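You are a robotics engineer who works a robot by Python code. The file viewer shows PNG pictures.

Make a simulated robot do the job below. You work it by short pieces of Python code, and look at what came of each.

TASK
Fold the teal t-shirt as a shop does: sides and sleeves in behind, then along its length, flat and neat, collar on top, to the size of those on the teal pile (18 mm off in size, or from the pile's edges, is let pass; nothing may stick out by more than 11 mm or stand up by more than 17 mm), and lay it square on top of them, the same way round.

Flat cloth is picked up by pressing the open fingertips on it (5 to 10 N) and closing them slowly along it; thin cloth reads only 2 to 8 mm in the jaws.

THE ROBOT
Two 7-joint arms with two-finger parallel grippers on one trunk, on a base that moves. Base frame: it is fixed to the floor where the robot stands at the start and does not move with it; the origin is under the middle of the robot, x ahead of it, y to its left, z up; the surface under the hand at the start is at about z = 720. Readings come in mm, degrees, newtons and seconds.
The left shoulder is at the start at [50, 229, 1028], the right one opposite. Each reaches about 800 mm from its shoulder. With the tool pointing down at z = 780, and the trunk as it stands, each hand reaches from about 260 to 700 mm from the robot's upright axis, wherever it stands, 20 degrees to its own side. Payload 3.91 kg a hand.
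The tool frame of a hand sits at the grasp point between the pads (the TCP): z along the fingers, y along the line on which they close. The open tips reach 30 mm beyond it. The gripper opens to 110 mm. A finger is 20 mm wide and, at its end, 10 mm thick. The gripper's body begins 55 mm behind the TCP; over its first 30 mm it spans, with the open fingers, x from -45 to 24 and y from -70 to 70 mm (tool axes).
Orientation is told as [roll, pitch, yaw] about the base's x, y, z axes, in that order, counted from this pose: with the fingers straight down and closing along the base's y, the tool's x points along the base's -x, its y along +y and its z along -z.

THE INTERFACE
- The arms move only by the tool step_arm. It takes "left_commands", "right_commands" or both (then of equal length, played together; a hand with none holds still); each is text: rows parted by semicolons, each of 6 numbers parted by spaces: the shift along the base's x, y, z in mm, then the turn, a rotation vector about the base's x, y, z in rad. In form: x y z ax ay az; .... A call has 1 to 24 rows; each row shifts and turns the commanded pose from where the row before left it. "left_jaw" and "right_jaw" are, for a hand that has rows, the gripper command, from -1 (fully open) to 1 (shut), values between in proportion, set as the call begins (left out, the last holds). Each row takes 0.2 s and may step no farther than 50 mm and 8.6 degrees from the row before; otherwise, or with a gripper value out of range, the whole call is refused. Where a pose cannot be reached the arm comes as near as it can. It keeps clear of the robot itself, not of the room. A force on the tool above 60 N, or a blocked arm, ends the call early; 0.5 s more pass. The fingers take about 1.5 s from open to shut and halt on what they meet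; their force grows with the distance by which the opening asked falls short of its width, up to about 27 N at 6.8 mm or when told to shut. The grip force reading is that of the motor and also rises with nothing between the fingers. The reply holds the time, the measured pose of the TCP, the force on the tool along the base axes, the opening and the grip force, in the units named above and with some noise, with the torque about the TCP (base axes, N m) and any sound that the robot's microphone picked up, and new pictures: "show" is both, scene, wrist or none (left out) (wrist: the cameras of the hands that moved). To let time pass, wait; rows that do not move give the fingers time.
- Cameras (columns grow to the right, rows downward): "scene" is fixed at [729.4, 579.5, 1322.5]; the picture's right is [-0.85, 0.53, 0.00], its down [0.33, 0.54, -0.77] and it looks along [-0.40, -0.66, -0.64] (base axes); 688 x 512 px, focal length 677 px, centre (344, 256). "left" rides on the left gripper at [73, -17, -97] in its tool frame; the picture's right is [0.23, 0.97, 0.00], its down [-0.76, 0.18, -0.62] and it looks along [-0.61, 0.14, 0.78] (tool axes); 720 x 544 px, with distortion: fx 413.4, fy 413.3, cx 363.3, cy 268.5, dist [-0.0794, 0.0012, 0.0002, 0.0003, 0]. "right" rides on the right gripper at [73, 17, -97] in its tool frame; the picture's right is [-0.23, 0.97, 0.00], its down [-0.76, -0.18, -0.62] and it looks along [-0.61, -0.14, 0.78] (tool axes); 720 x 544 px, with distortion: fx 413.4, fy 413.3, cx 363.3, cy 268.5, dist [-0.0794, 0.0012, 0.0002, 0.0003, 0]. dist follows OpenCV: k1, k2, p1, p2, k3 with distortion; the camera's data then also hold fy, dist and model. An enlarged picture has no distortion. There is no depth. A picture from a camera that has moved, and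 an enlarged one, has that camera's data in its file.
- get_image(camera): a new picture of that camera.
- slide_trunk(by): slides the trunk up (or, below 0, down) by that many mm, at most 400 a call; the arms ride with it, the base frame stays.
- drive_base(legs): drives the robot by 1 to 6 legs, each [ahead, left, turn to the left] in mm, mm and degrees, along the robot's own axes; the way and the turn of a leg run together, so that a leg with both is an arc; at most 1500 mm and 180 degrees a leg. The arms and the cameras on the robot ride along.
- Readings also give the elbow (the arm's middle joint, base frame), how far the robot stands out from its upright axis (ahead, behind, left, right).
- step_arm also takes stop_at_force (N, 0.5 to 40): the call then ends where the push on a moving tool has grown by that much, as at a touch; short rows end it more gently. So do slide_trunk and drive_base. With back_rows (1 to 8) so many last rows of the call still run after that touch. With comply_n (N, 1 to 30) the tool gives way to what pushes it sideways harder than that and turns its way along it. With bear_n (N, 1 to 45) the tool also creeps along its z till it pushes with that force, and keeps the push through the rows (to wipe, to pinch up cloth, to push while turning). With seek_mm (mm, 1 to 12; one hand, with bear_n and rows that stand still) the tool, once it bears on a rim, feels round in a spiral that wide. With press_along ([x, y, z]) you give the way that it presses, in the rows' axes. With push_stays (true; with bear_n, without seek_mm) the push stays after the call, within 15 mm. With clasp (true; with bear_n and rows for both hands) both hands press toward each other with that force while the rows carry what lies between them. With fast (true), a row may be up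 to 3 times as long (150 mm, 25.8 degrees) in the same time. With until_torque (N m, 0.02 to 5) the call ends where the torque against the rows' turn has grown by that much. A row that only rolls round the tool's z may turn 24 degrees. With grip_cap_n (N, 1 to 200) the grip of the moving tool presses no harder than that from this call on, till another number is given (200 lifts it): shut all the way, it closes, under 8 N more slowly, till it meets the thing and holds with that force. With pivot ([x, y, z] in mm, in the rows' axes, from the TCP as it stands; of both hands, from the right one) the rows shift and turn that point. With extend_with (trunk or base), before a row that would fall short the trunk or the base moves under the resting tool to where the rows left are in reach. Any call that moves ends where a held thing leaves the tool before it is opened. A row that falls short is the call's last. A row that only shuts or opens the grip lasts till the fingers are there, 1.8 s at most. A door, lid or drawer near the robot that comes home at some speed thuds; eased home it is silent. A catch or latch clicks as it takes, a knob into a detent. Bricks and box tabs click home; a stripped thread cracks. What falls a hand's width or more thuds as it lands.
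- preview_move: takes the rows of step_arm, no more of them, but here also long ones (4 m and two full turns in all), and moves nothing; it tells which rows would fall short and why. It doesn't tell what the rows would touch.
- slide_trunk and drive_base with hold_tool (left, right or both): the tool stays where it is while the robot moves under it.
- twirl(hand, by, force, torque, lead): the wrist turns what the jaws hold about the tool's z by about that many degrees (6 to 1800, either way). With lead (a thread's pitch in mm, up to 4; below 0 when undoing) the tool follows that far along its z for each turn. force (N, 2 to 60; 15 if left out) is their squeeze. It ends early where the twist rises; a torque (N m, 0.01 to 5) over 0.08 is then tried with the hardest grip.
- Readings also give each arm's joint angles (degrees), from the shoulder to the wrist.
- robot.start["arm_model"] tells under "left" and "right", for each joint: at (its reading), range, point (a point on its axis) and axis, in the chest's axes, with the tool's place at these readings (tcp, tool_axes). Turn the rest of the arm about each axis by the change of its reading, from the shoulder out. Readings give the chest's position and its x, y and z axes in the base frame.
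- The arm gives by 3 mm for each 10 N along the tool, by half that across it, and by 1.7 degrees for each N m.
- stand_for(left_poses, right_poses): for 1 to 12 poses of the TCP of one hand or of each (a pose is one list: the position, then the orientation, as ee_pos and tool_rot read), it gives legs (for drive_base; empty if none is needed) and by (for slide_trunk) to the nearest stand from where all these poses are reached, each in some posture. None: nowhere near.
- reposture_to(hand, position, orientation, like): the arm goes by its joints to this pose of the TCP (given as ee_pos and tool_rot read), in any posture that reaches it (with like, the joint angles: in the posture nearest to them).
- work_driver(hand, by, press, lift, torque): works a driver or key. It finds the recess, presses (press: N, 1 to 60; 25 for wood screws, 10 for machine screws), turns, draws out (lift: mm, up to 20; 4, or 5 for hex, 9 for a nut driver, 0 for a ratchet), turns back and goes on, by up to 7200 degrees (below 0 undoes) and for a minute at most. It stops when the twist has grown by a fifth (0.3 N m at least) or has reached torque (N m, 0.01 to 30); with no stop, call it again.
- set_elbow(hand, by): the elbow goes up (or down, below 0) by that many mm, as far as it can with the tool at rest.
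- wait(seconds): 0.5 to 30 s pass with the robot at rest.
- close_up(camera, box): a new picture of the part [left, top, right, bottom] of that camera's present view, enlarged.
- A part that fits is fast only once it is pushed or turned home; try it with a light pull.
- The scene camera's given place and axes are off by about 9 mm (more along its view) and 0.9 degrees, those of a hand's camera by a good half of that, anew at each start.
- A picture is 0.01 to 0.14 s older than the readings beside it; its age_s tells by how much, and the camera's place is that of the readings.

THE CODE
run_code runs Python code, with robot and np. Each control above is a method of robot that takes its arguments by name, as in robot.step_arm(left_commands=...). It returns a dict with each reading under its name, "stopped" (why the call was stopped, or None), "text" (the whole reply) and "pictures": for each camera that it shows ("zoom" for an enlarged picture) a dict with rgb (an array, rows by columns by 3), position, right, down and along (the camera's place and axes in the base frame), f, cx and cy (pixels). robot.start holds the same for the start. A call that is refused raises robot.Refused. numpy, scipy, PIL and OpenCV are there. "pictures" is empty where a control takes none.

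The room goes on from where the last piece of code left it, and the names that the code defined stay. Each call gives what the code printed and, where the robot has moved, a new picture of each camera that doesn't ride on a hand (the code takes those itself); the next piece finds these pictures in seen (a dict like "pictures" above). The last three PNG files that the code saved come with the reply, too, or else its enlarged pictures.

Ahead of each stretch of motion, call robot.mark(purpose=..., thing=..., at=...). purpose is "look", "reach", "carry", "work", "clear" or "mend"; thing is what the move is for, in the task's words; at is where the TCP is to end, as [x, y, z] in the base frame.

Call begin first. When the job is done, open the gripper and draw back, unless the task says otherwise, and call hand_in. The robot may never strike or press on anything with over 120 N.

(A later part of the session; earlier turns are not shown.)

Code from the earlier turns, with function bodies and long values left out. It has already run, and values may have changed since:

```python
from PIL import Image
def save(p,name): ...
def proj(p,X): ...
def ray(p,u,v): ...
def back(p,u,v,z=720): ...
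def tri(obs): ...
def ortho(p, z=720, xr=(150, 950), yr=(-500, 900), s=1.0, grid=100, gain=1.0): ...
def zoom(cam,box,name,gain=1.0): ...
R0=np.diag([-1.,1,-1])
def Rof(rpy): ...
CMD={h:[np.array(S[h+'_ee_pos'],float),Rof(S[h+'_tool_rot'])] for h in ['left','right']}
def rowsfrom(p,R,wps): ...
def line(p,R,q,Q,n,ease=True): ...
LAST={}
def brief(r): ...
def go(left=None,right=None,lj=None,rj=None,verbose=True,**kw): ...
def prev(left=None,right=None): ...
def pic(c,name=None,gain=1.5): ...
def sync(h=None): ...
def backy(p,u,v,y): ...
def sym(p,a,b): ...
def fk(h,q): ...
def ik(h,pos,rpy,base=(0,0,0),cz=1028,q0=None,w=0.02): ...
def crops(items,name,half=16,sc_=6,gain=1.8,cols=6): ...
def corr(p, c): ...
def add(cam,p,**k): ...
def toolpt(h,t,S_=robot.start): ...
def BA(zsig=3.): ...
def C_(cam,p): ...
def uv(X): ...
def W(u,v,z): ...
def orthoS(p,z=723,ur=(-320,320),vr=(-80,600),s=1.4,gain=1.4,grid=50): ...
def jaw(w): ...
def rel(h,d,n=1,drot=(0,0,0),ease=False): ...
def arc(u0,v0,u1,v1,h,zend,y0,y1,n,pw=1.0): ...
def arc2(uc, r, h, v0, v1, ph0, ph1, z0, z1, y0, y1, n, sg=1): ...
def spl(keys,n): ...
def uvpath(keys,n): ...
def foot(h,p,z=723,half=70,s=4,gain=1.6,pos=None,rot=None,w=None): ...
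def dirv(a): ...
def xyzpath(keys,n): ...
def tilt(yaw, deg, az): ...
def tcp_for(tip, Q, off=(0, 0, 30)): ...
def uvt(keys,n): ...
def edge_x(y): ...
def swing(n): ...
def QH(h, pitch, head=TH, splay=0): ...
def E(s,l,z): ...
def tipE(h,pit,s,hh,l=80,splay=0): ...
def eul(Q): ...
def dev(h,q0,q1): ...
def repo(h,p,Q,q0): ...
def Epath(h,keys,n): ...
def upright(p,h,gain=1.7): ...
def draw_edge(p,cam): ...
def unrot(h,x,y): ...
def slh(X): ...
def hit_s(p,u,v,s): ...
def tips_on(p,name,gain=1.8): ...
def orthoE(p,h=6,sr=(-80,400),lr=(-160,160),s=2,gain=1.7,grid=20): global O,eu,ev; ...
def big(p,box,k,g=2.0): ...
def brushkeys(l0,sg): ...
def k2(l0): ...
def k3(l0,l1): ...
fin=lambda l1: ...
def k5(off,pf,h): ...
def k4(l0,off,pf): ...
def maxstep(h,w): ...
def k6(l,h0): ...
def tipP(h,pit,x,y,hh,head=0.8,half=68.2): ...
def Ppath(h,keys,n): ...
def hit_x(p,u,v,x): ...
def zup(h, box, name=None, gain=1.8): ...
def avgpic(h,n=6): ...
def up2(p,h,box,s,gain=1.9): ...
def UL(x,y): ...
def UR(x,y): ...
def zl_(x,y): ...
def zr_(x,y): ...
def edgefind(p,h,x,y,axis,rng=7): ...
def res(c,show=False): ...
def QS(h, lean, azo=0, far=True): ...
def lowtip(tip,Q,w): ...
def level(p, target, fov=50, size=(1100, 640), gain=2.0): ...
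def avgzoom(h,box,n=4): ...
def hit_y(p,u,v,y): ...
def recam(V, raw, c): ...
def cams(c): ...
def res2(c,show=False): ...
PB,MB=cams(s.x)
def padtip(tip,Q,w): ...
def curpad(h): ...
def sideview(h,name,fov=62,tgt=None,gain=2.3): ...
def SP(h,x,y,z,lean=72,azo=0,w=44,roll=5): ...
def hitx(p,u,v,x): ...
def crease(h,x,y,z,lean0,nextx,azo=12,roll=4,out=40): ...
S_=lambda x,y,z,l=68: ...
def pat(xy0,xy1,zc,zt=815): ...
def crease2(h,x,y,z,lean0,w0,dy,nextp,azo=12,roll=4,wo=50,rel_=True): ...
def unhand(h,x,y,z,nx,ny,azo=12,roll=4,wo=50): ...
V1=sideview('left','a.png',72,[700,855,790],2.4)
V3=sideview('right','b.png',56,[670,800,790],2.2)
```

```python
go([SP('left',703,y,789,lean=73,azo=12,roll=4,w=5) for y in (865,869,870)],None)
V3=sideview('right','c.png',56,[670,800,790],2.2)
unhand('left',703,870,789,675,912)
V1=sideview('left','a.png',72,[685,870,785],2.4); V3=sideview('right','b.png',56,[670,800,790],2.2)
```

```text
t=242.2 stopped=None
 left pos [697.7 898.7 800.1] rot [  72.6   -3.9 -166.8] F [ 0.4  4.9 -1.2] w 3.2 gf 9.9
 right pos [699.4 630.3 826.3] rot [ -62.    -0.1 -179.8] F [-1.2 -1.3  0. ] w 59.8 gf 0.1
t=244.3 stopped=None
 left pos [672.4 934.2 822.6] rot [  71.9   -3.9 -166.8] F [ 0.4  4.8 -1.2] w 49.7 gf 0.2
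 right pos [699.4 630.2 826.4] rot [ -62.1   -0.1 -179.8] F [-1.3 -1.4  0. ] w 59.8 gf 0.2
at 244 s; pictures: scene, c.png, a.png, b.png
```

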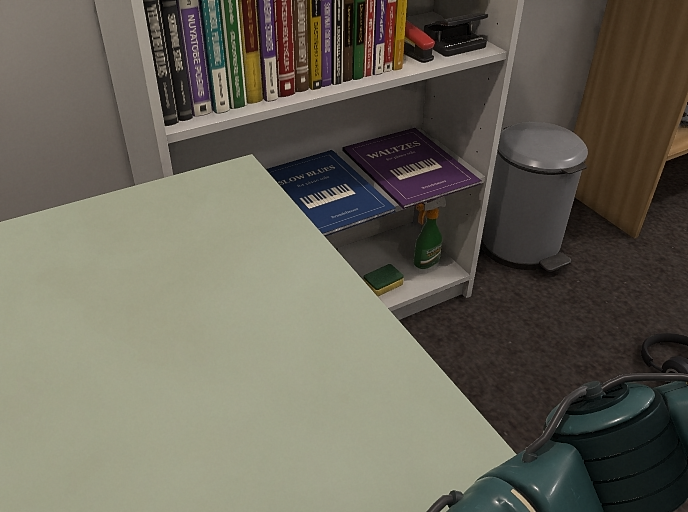

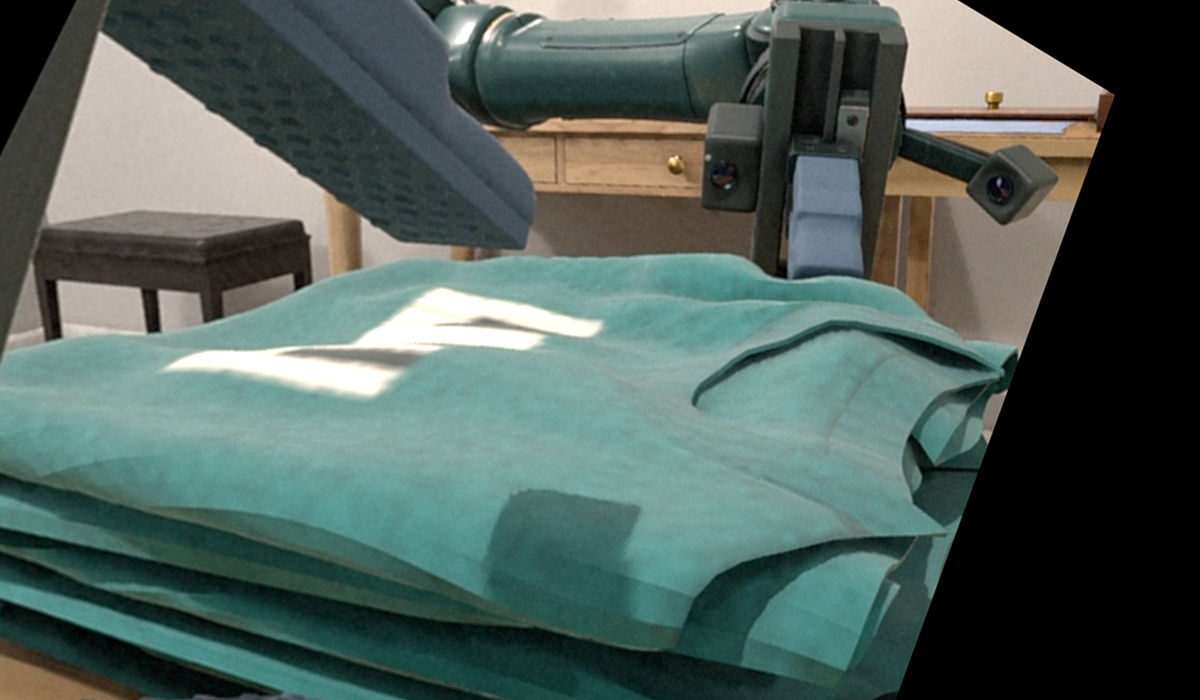

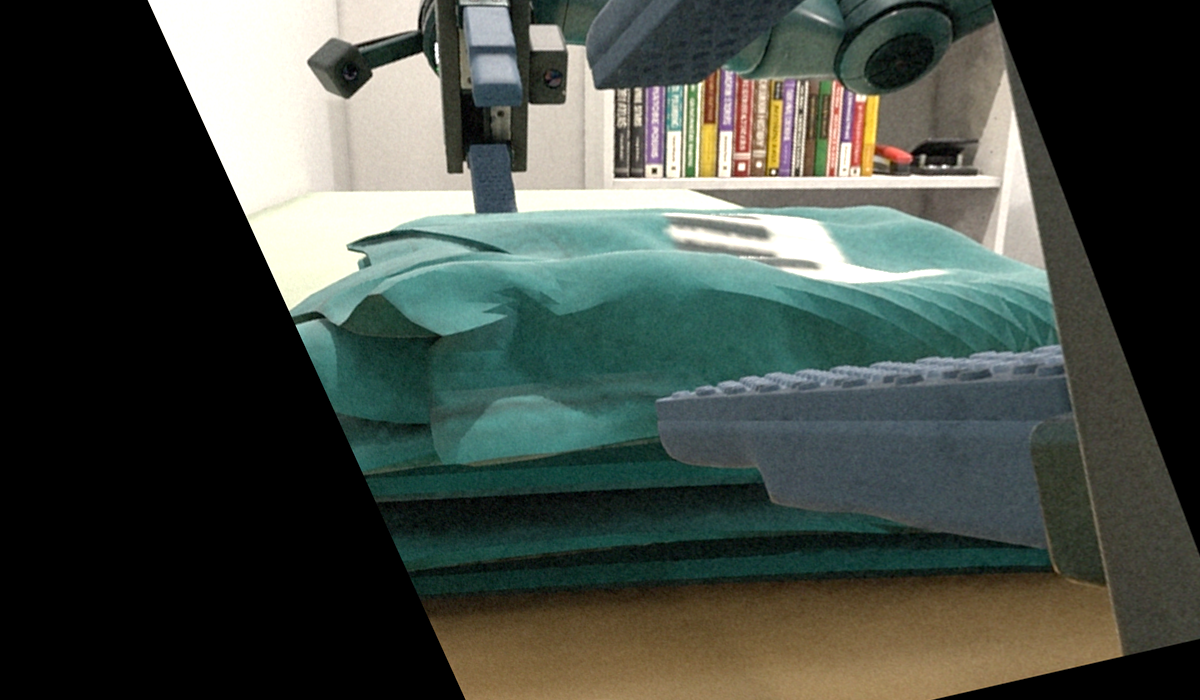

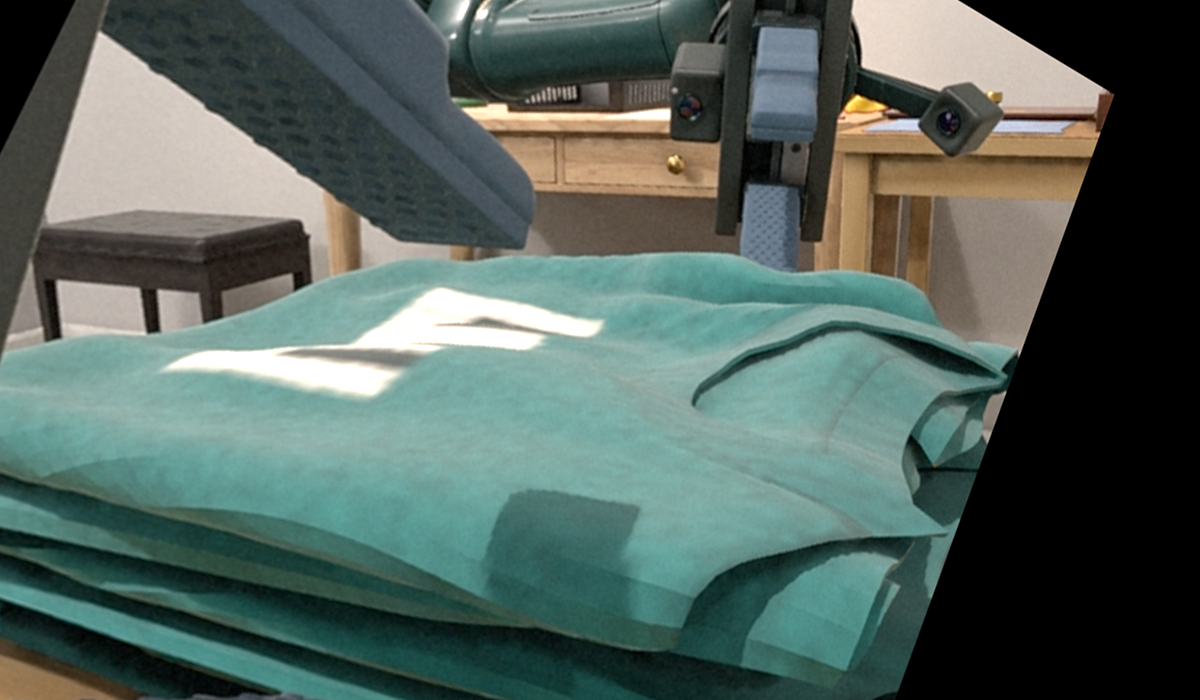

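```python
QR=tilt(90,25,90)
def RP(x,y,z,Q=None):
    Q=QR if Q is None else Q
    return tcp_for([x,y,z],Q),Q
def tipR(): return toolpt('right',[0,0,30],LAST)
p1,_=RP(692,800,822)
w=line(*CMD['right'],p1,QR,16)
wR=[(p_+np.array([0,-25,30])*np.sin(np.pi*(i+1)/16),q_) for i,(p_,q_) in enumerate(w)]
for p_,q_ in wR[1::2]:
    M_=q_.as_matrix()@R0; print(np.round(p_+M_@[0,35,30]),np.round(p_+M_@[0,-35,30]),np.round(p_+M_@[0,70,-55])[2],np.round(p_+M_@[0,-70,-55])[2])
wR2=[RP(692,y,z) for y,z in ((806,806),(813,795),(820,788),(826,784))]
wL2=[SP('left',692,y,z,lean=l,azo=12,roll=4,w=44) for y,z,l in ((895,785,72),(875,786,68),(858,787,58),(847,788,50))]
print(prev(None,wR+wR2))
print(prev([tuple(CMD['left'])]*20+wL2,wR+wR2+[wR2[-1]]*4))
```

```text
[696. 642. 795.] [705. 677. 855.] 808.0 928.0
[690. 651. 808.] [712. 687. 864.] 828.0 940.0
[683. 666. 819.] [719. 702. 868.] 849.0 946.0
[676. 688. 827.] [725. 720. 866.] 869.0 947.0
[669. 716. 832.] [728. 740. 859.] 885.0 940.0
[663. 746. 832.] [729. 761. 849.] 896.0 929.0
[659. 775. 829.] [729. 782. 836.] 901.0 914.0
[657. 800. 822.] [727. 800. 822.] 899.0 899.0
every row is in reach
every row is in reach
at 244 s; pictures: scene
```

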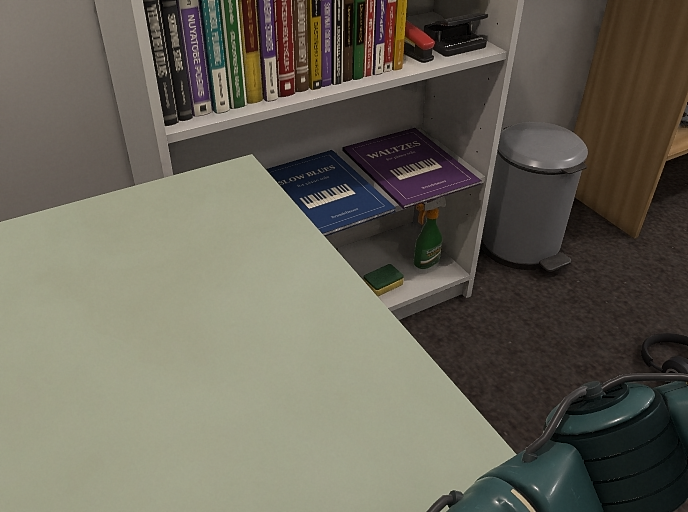

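```python
robot.mark(purpose='mend',thing="top layer of the teal t-shirt (hold for the tuck)",at=[float(v) for v in wR2[-1][0]])
pl,Ql=SP('left',692,903,785,lean=72,azo=12,roll=4,w=44)
wl=[tuple(CMD['left'])]*12+line(*CMD['left'],pl,Ql,6)
go(wl,wR+wR2[:2],lj=jaw(44),rj=jaw(50))
r=go(None,[RP(692,y,z) for y,z in ((819,789),(824,785),(826,782),(826,779))],stop_at_force=1.5); print(tipR())
def topview(name,xr=(500,810),yr=(650,930),z=785,h='right',n=3,gain=1.9,s=2.5):
    P_=corr(avgpic(h,n),MB[h]); Image.fromarray(ortho(P_,z=z,xr=xr,yr=yr,s=s,grid=50,gain=gain)).save(name); return P_
V1=sideview('left','a.png',72,[690,870,785],2.4); Image.fromarray(upright(avgpic('right',3),'right',1.9)).save('b.png')
```

```text
t=248.4 stopped=None
 left pos [689.7 925.5 815.7] rot [  71.9   -3.8 -166.8] F [ 0.4  5.  -1. ] w 43.6 gf 0.1
 right pos [691.2 800.4 821.4] rot [ -0.1 -25.   90. ] F [-0.4 -0.7  0.1] w 49.7 gf 0.0
t=250.2 stopped=stopped in row 4 (right hand): the force on the tool changed by as much as was asked; the commanded pose now lies on the row's line, as far along as the tool got
 left pos [689.4 925.6 815.6] rot [  71.9   -3.9 -166.8] F [ 0.4  5.1 -1.1] w 43.6 gf 0.0
 right pos [691.3 813.1 807.7] rot [ -0.1 -25.   90. ] F [-0.2 -1.3  1.3] w 49.7 gf 0.0
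[691.35235985 825.77852854 780.5108078 ]
at 250 s; pictures: scene, a.png, b.png
```

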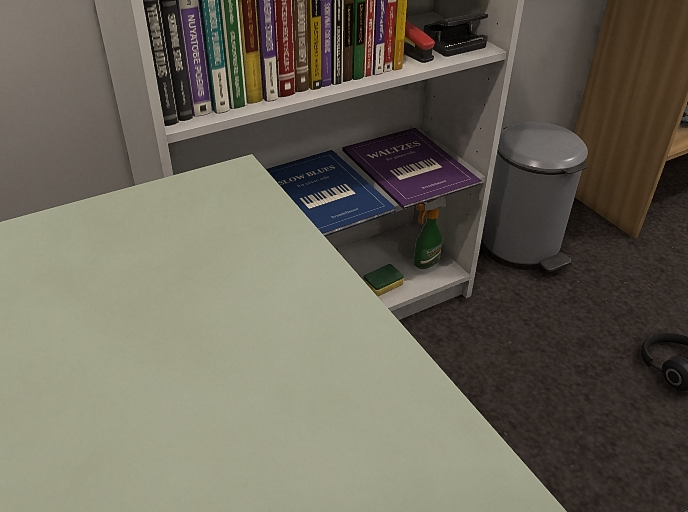

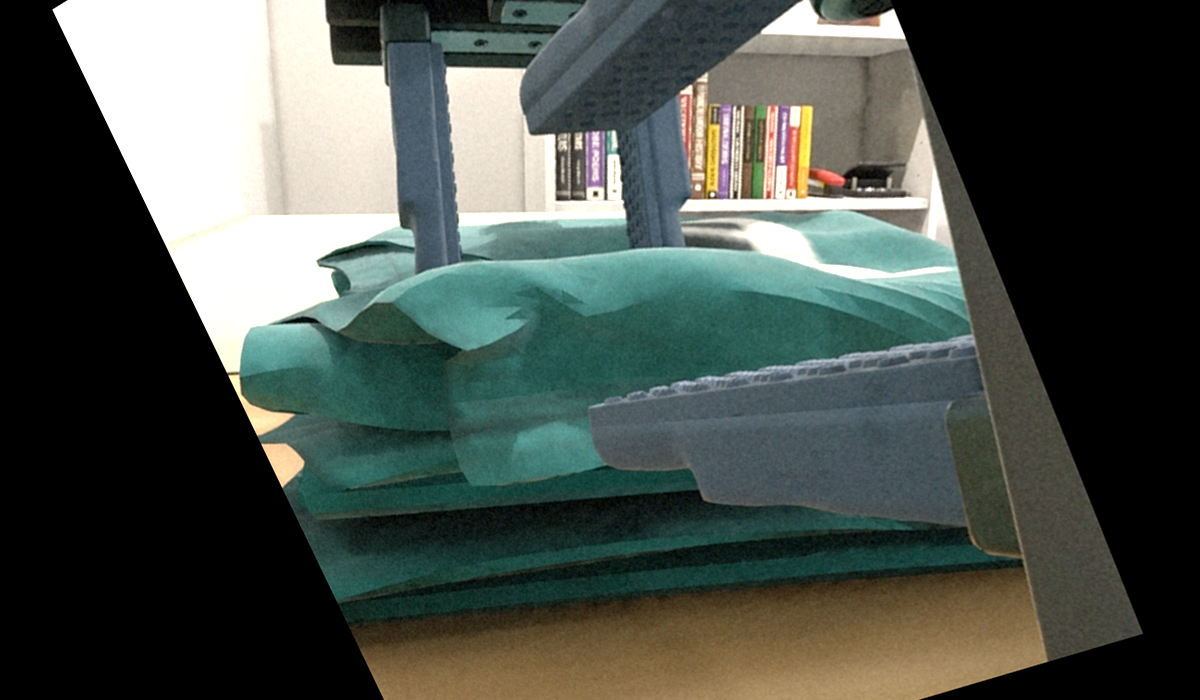

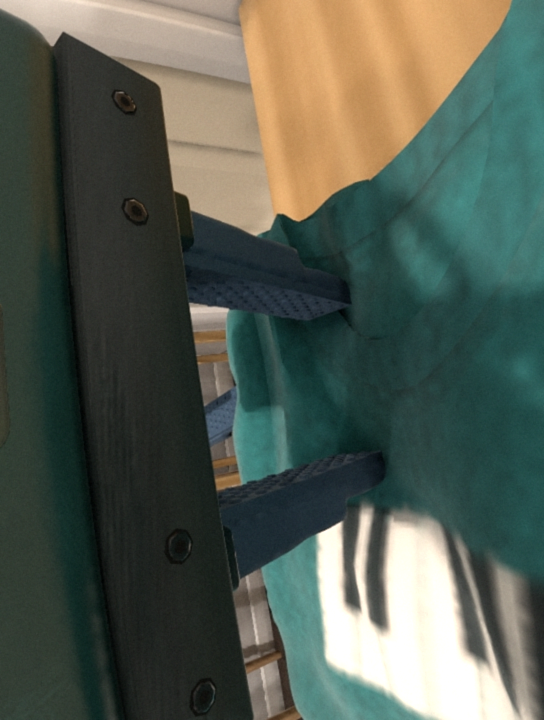

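```python
wL2=[SP('left',692,y,z,lean=l,azo=12,roll=4,w=44) for y,z,l in ((895,783,72),(886,783,72),(878,785,71),(870,787,68),(862,788,64),(855,788,59),(850,788,54))]
t=prev(wL2);print(t)
if 'every row' in t:
    robot.mark(purpose='mend',thing="left side fold of the teal t-shirt (tuck deeper)",at=[float(v) for v in wL2[-1][0]])
    go(wL2,None); print(curpad('left'))
    V1=sideview('left','a.png',72,[690,860,790],2.4); Image.fromarray(upright(avgpic('right',3),'right',1.9)).save('b.png')
```

```text
every row is in reach
t=252.1 stopped=None
 left pos [690.9 862.6 823.8] rot [  53.8   -3.2 -165.7] F [ 0.   4.  -0.4] w 43.6 gf 0.1
 right pos [691.3 813.1 808.2] rot [ -0.1 -25.   90. ] F [-0.1 -1.2  1.1] w 49.7 gf 0.0
[691.78940902 851.13070977 788.54515164]
at 252 s; pictures: scene, a.png, b.png
```

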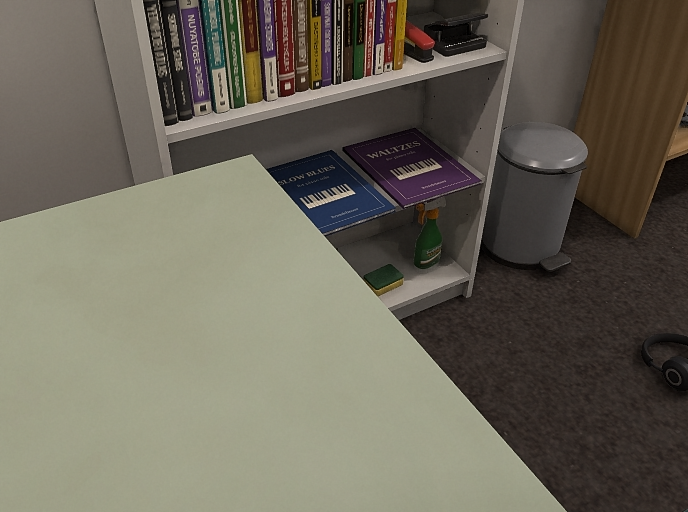

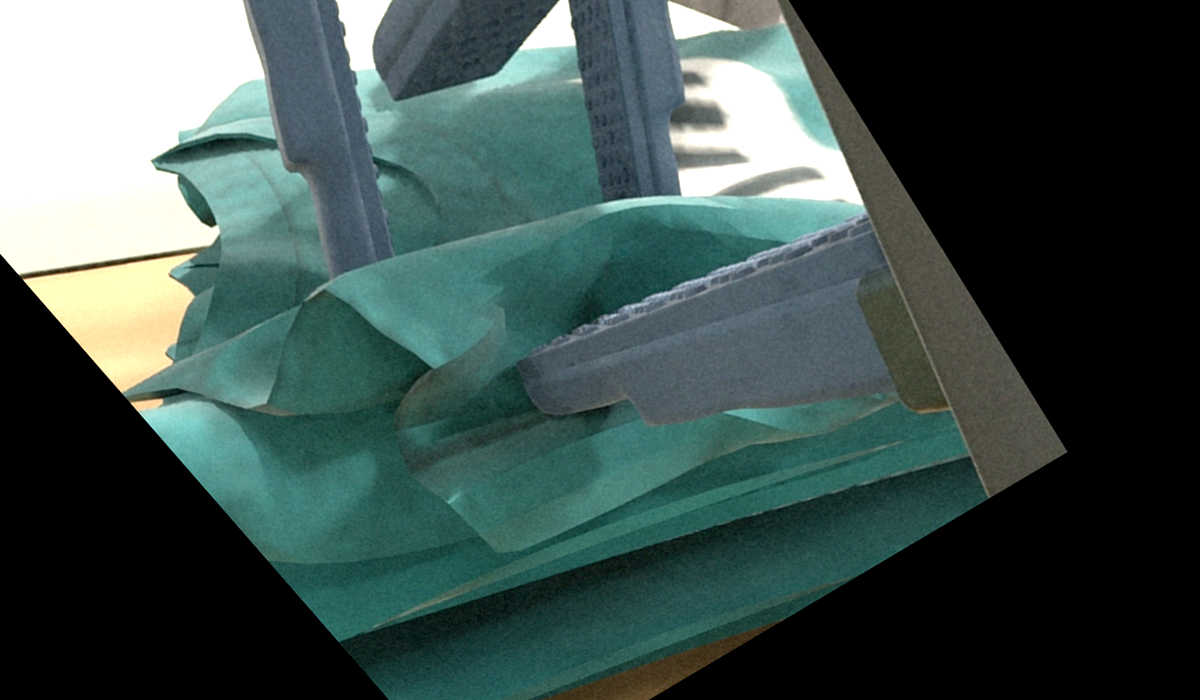

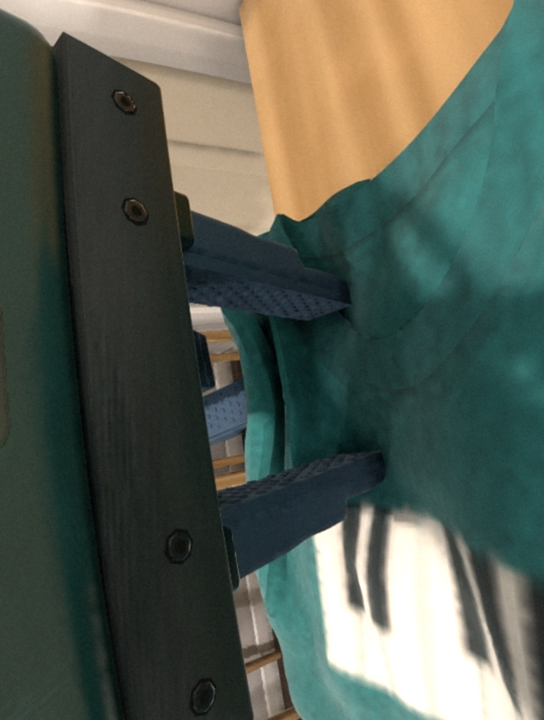

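```python
go([SP('left',691,y,788,lean=l,azo=12,roll=4,w=44) for y,l in ((847,52),(844,50),(843,49))],None)
crease2('left',691,843,788,49,44,2,None)
V1=sideview('left','a.png',72,[690,860,790],2.4); Image.fromarray(upright(avgpic('right',3),'right',1.9)).save('b.png')
```

```text
t=253.0 stopped=None
 left pos [690.9 852.7 825.5] rot [  48.9   -3.1 -165.4] F [ 0.   3.9 -0.2] w 43.6 gf 0.3
 right pos [691.2 813.  808.1] rot [ -0.1 -25.   90. ] F [ 0.  -1.1  0.9] w 49.7 gf 0.1
t=255.6 stopped=None
 left pos [686.  873.9 798.8] rot [  72.8   -3.6 -167. ] F [0.5 5.4 0.3] w 3.6 gf 27.4
 right pos [691.2 813.  808.1] rot [ -0.1 -25.   90. ] F [ 0.1 -1.2  0.9] w 49.7 gf 0.0
at 256 s; pictures: scene, a.png, b.png
```

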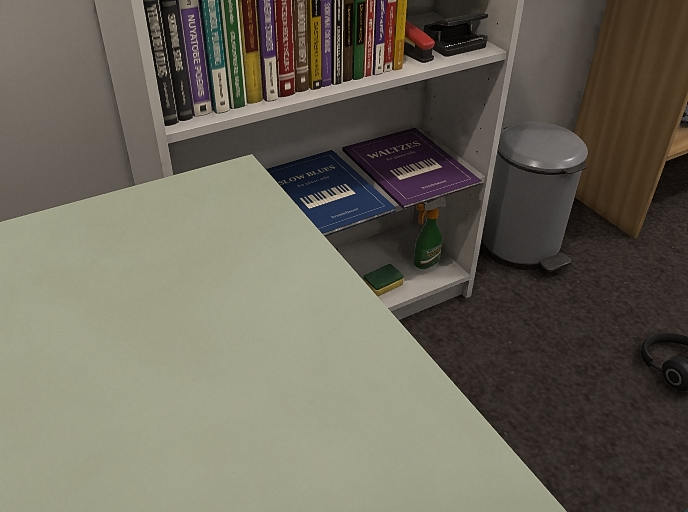

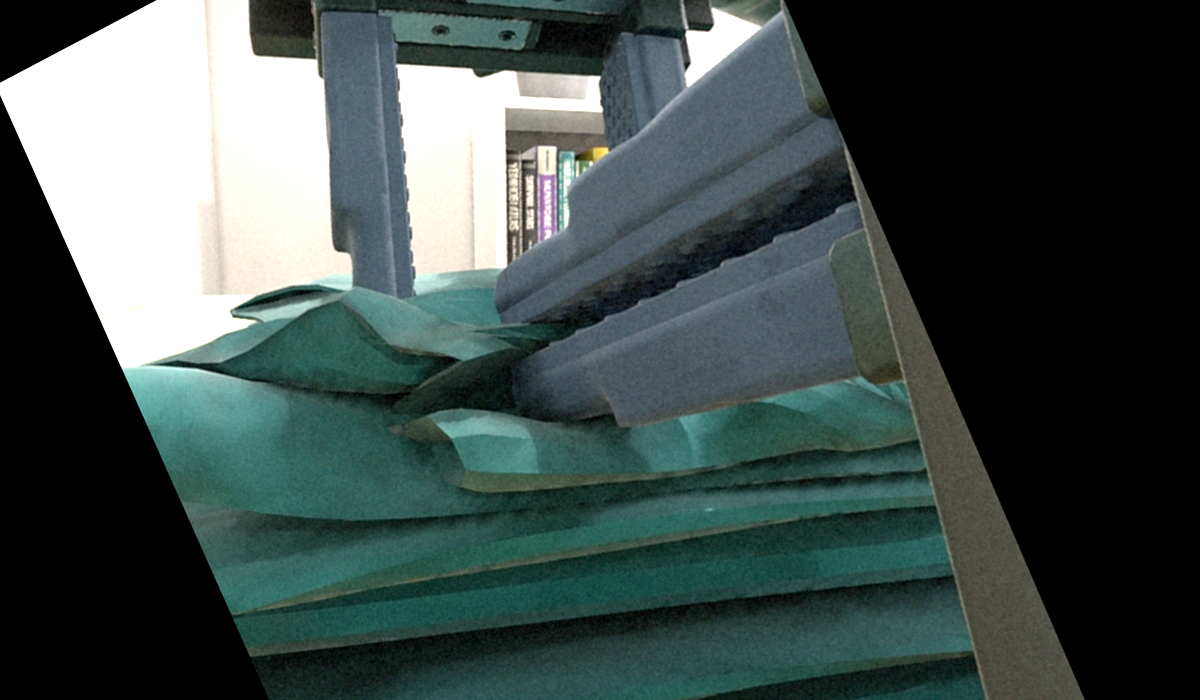

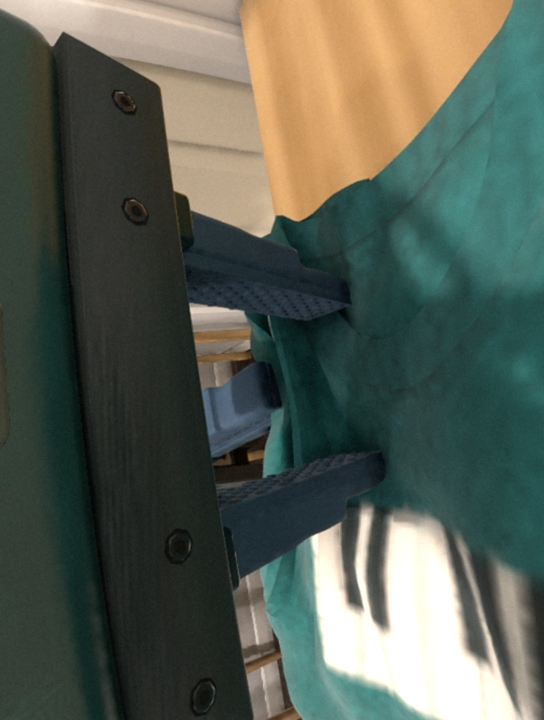

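```python
QR2=tilt(90,15,90); sync('right')
w=[RP(691,825,792),RP(691,828,806,tilt(90,22,90)),RP(691,838,810,tilt(90,18,90)),RP(691,844,802,QR2)]
w2=[RP(691,y,z,QR2) for y,z in ((848,796),(851,790),(852,785),(852,781),(852,778),(852,775))]
t=prev(None,w+w2);print(t)
if 'every row' in t:
    robot.mark(purpose='mend',thing="tucked left side of the teal t-shirt (press flat)",at=[float(v) for v in w2[-2][0]])
    go(None,w); r=go(None,w2,stop_at_force=4); print(tipR())
    V1=sideview('left','a.png',72,[690,860,790],2.4); Image.fromarray(upright(avgpic('right',3),'right',1.9)).save('b.png')
```

```text
every row is in reach
t=256.9 stopped=None
 left pos [686.  873.7 798.8] rot [  72.7   -3.6 -167. ] F [0.4 5.  0.4] w 3.6 gf 27.7
 right pos [690.6 836.2 831.4] rot [ -0.1 -15.4  89.9] F [-0.4 -0.8 -0.1] w 49.7 gf 0.0
t=258.5 stopped=stopped in row 5 (right hand): the force on the tool changed by as much as was asked; the commanded pose now lies on the row's line, as far along as the tool got
 left pos [685.6 874.3 797.8] rot [  72.7   -3.6 -166.9] F [ 0.7  5.1 -0.6] w 3.6 gf 27.1
 right pos [691.3 844.  815.4] rot [ -0.1 -15.5  89.9] F [-0.2 -0.6  1.5] w 49.7 gf 0.1
[691.36635231 852.01703548 786.49113043]
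at 259 s; pictures: scene, a.png, b.png
```

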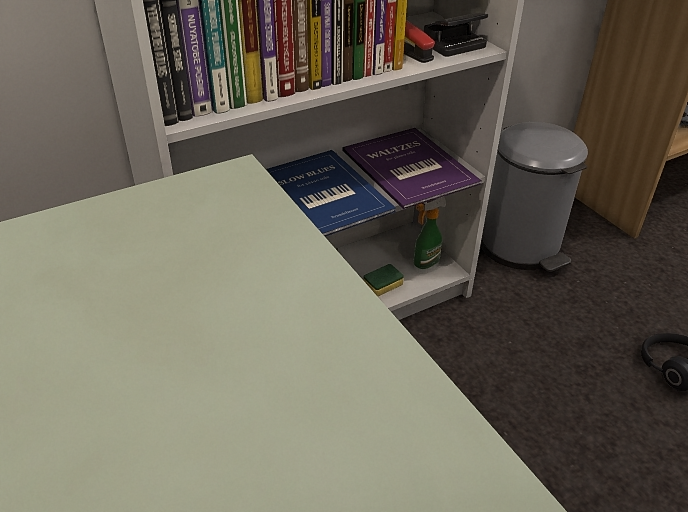

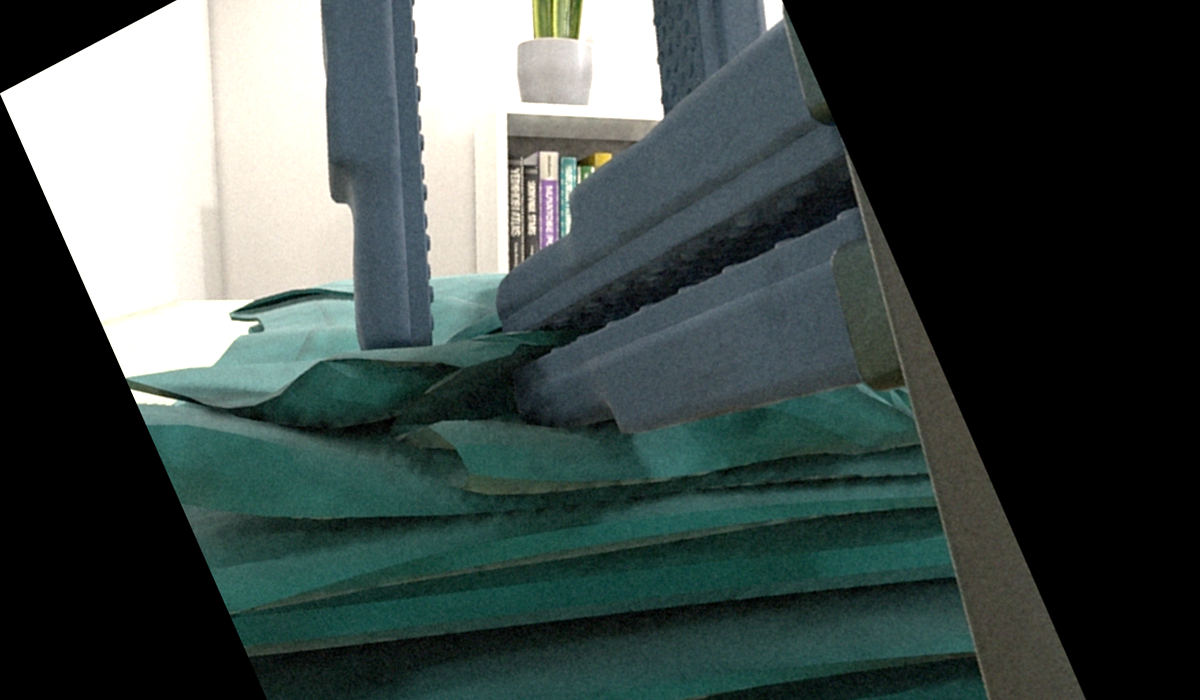

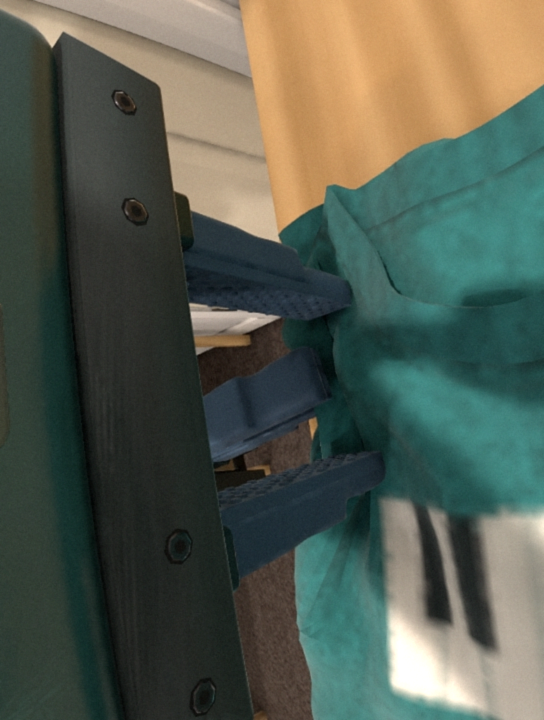

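```python
T_=lambda x_,y_,z_,l,w_: SP('left',x_,y_,z_,lean=l,azo=12,roll=4,w=w_)
w4=[T_(691,845,787,73,w_) for w_ in (12,20)]+[T_(691-0.2*(y-845),y,787.5,73,20) for y in (851,860,872,885,897)]+[T_(668,906,787,72,20)]
t=prev(w4);print(t)
if 'every row' in t:
    go(w4,None,lj=jaw(20)); sync('right')
    r=go(None,[RP(691,852,z,QR2) for z in (784,782,780,778)],stop_at_force=4); print(tipR())
    V1=sideview('left','a.png',72,[680,865,785],2.4)
```

```text
every row is in reach
t=260.6 stopped=None
 left pos [664.1 933.  806. ] rot [  71.5   -3.6 -166.8] F [ 0.7  4.8 -1. ] w 19.4 gf 0.0
 right pos [691.4 844.  815.1] rot [  0.  -15.5  89.9] F [-0.1 -0.3  0.2] w 49.7 gf 0.1
t=261.9 stopped=None
 left pos [663.7 932.8 806.3] rot [  71.5   -3.6 -166.8] F [ 0.5  4.8 -1.1] w 19.4 gf 0.1
 right pos [690.6 845.1 807.8] rot [  0.  -14.6  89.9] F [-0.7 -0.9  3.1] w 49.7 gf 0.2
[690.61319831 852.66206923 778.76872489]
at 262 s; pictures: scene, a.png
```

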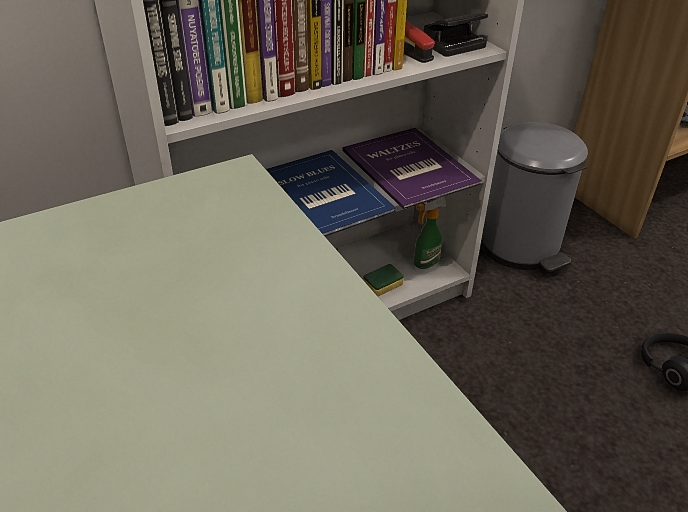

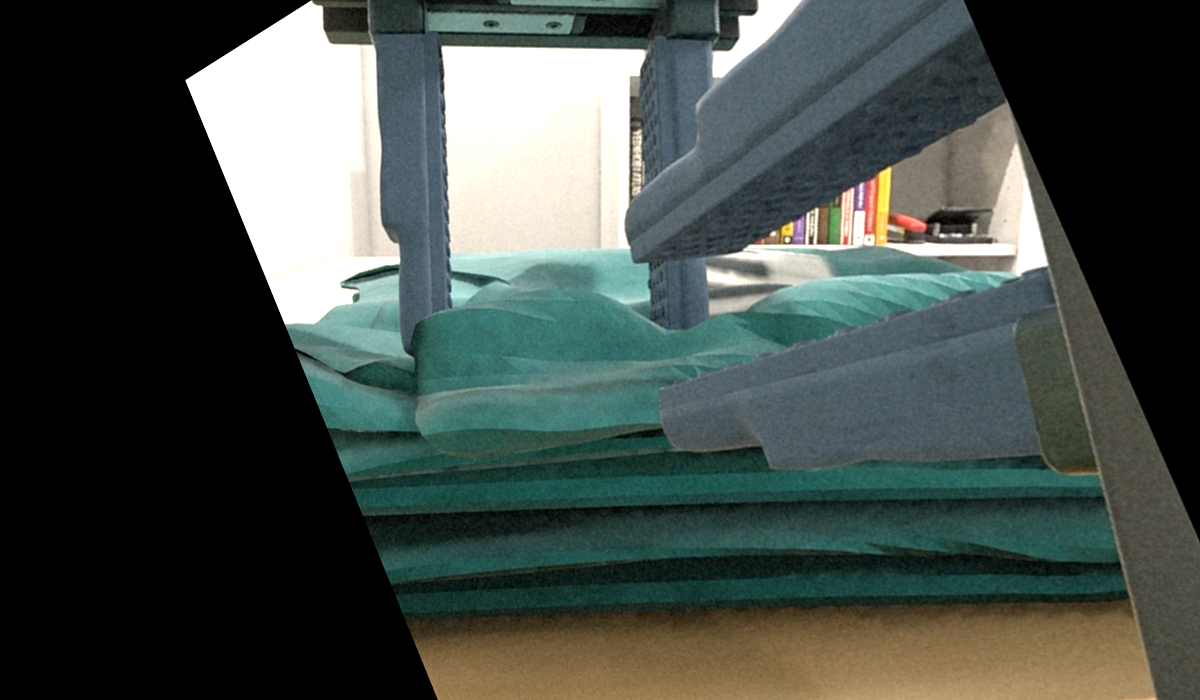

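```python
sync('right')
wr=[RP(690,851,790,QR2),RP(690,846,803,tilt(90,18,90)),RP(689,832,805,tilt(90,22,90)),RP(688,822,798),RP(688,823,789),RP(688,825,783),RP(688,825,781)]
wl=line(*CMD['left'],*SP('left',688,900,784,lean=72,azo=12,roll=4,w=44),7)
wL2=[SP('left',688,y,z,lean=l,azo=12,roll=4,w=44) for y,z,l in ((893,783,72),(885,783,72),(877,785,71),(869,787,68),(861,788,63),(853,789,57),(846,789,52),(841,789,49))]
t=prev(wl+wL2,wr+[wr[-1]]*8);print(t)
if 'every row' in t:
    robot.mark(purpose='mend',thing="left side fold of the teal t-shirt (tuck deeper)",at=[float(v) for v in wL2[-1][0]])
    go(wl+wL2,wr+[wr[-1]]*8,lj=jaw(44),rj=jaw(58)); print(curpad('left'),tipR())
    V1=sideview('left','a.png',72,[690,860,790],2.4)
```

```text
every row is in reach
t=268.4 stopped=None
 left pos [688.2 851.3 825.5] rot [  48.6   -3.  -165.6] F [0.  3.9 0.1] w 43.6 gf 0.1
 right pos [687.7 811.7 807.3] rot [  0.  -25.   90.2] F [-0.3 -1.2  1.5] w 57.6 gf 0.0
[688.37646517 842.99627488 789.3578223 ] [687.65574361 824.37847061 780.11076639]
at 268 s; pictures: scene, a.png
```

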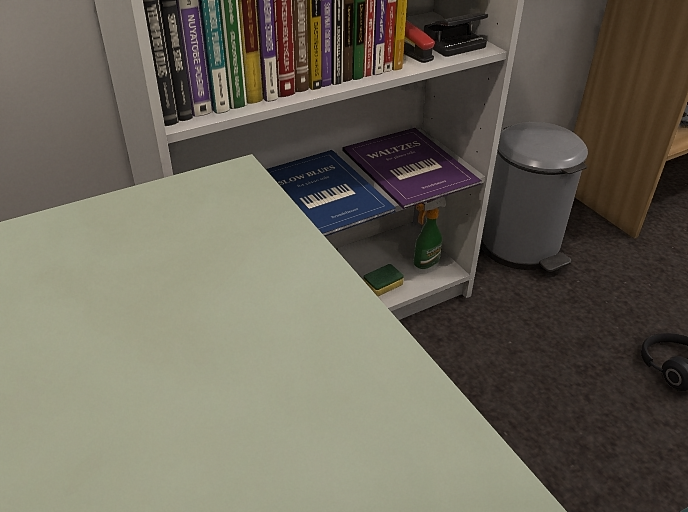

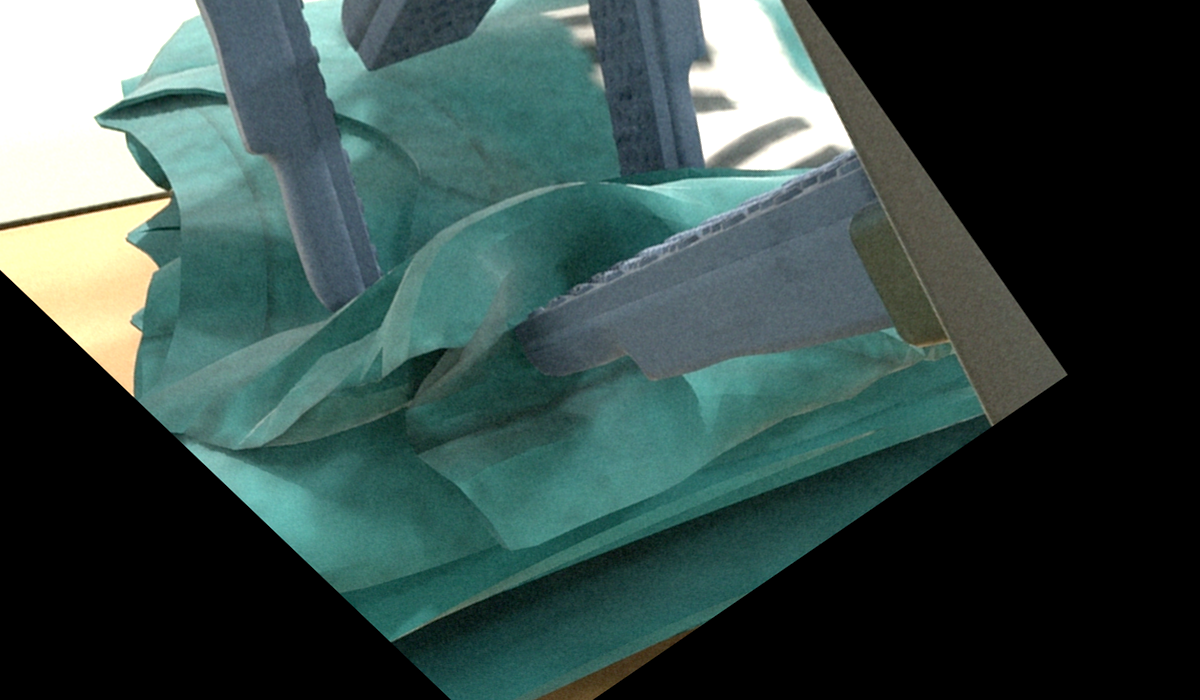

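```python
def crease3(x,y,z,lean0,w0,dy,dz=1.0):
    wa=[T_(x,y,z,lean0,w_) for w_ in ((w0+20)/2-4,20)]
    wb=[T_(x,y,z,lean0,w_) for w_ in (8,5,4)]+[T_(x,y+dy*f,z+dz*f,lean0+(73-lean0)*f,4) for f in (.25,.5,.75,1)]
    t=prev(wa+wb)
    if 'every row' not in t: print(t); return False
    go(wa,None,lj=jaw(20),verbose=False); go(wb,None,lj=1.0); return True
crease3(688,841,789,49,44,5)
V1=sideview('left','a.png',72,[690,860,790],2.4); Image.fromarray(upright(avgpic('right',3),'right',1.9)).save('b.png')
```

```text
t=271.2 stopped=None
 left pos [682.3 875.8 801. ] rot [  72.5   -3.6 -166.5] F [ 0.7  4.9 -0.6] w 3.6 gf 26.6
 right pos [687.7 811.6 807.2] rot [  0.1 -25.   90.2] F [-0.3 -1.1  1.6] w 57.6 gf 0.0
at 272 s; pictures: scene, a.png, b.png
```

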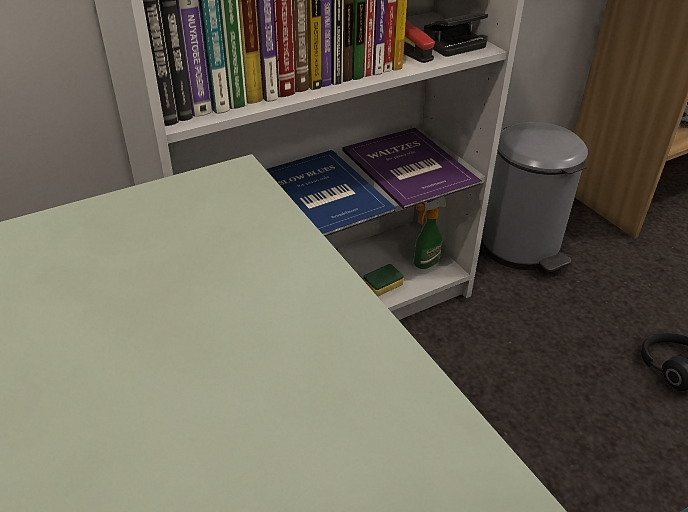

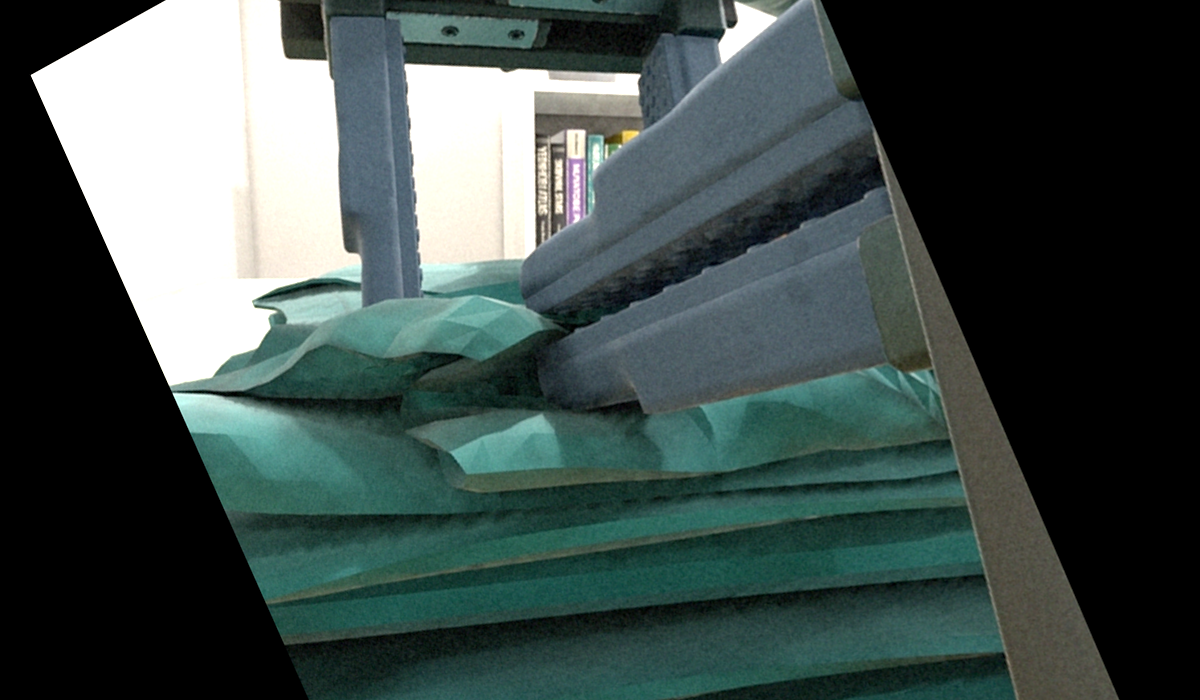

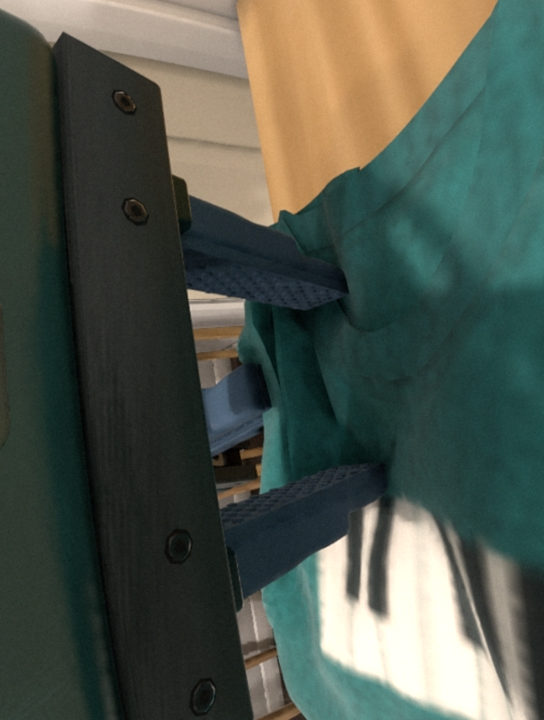

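```python
go([T_(688-0.2*(y-846),y,z,73,4) for y,z in ((849,792),(854,793),(858,793),(859,792.5))],None); print(curpad('left'))
V1=sideview('left','a.png',60,[700,860,785],2.6); Image.fromarray(upright(avgpic('right',3),'right',1.9)).save('b.png')
```

```text
t=272.8 stopped=None
 left pos [679.8 888.5 803.4] rot [  72.4   -3.6 -166.6] F [ 0.7  4.6 -0.8] w 3.6 gf 27.0
 right pos [687.7 811.7 807.2] rot [  0.1 -25.   90.2] F [-0.4 -0.9  1.8] w 57.6 gf 0.1
[685.64199363 861.05525651 792.63444544]
at 274 s; pictures: scene, a.png, b.png
```

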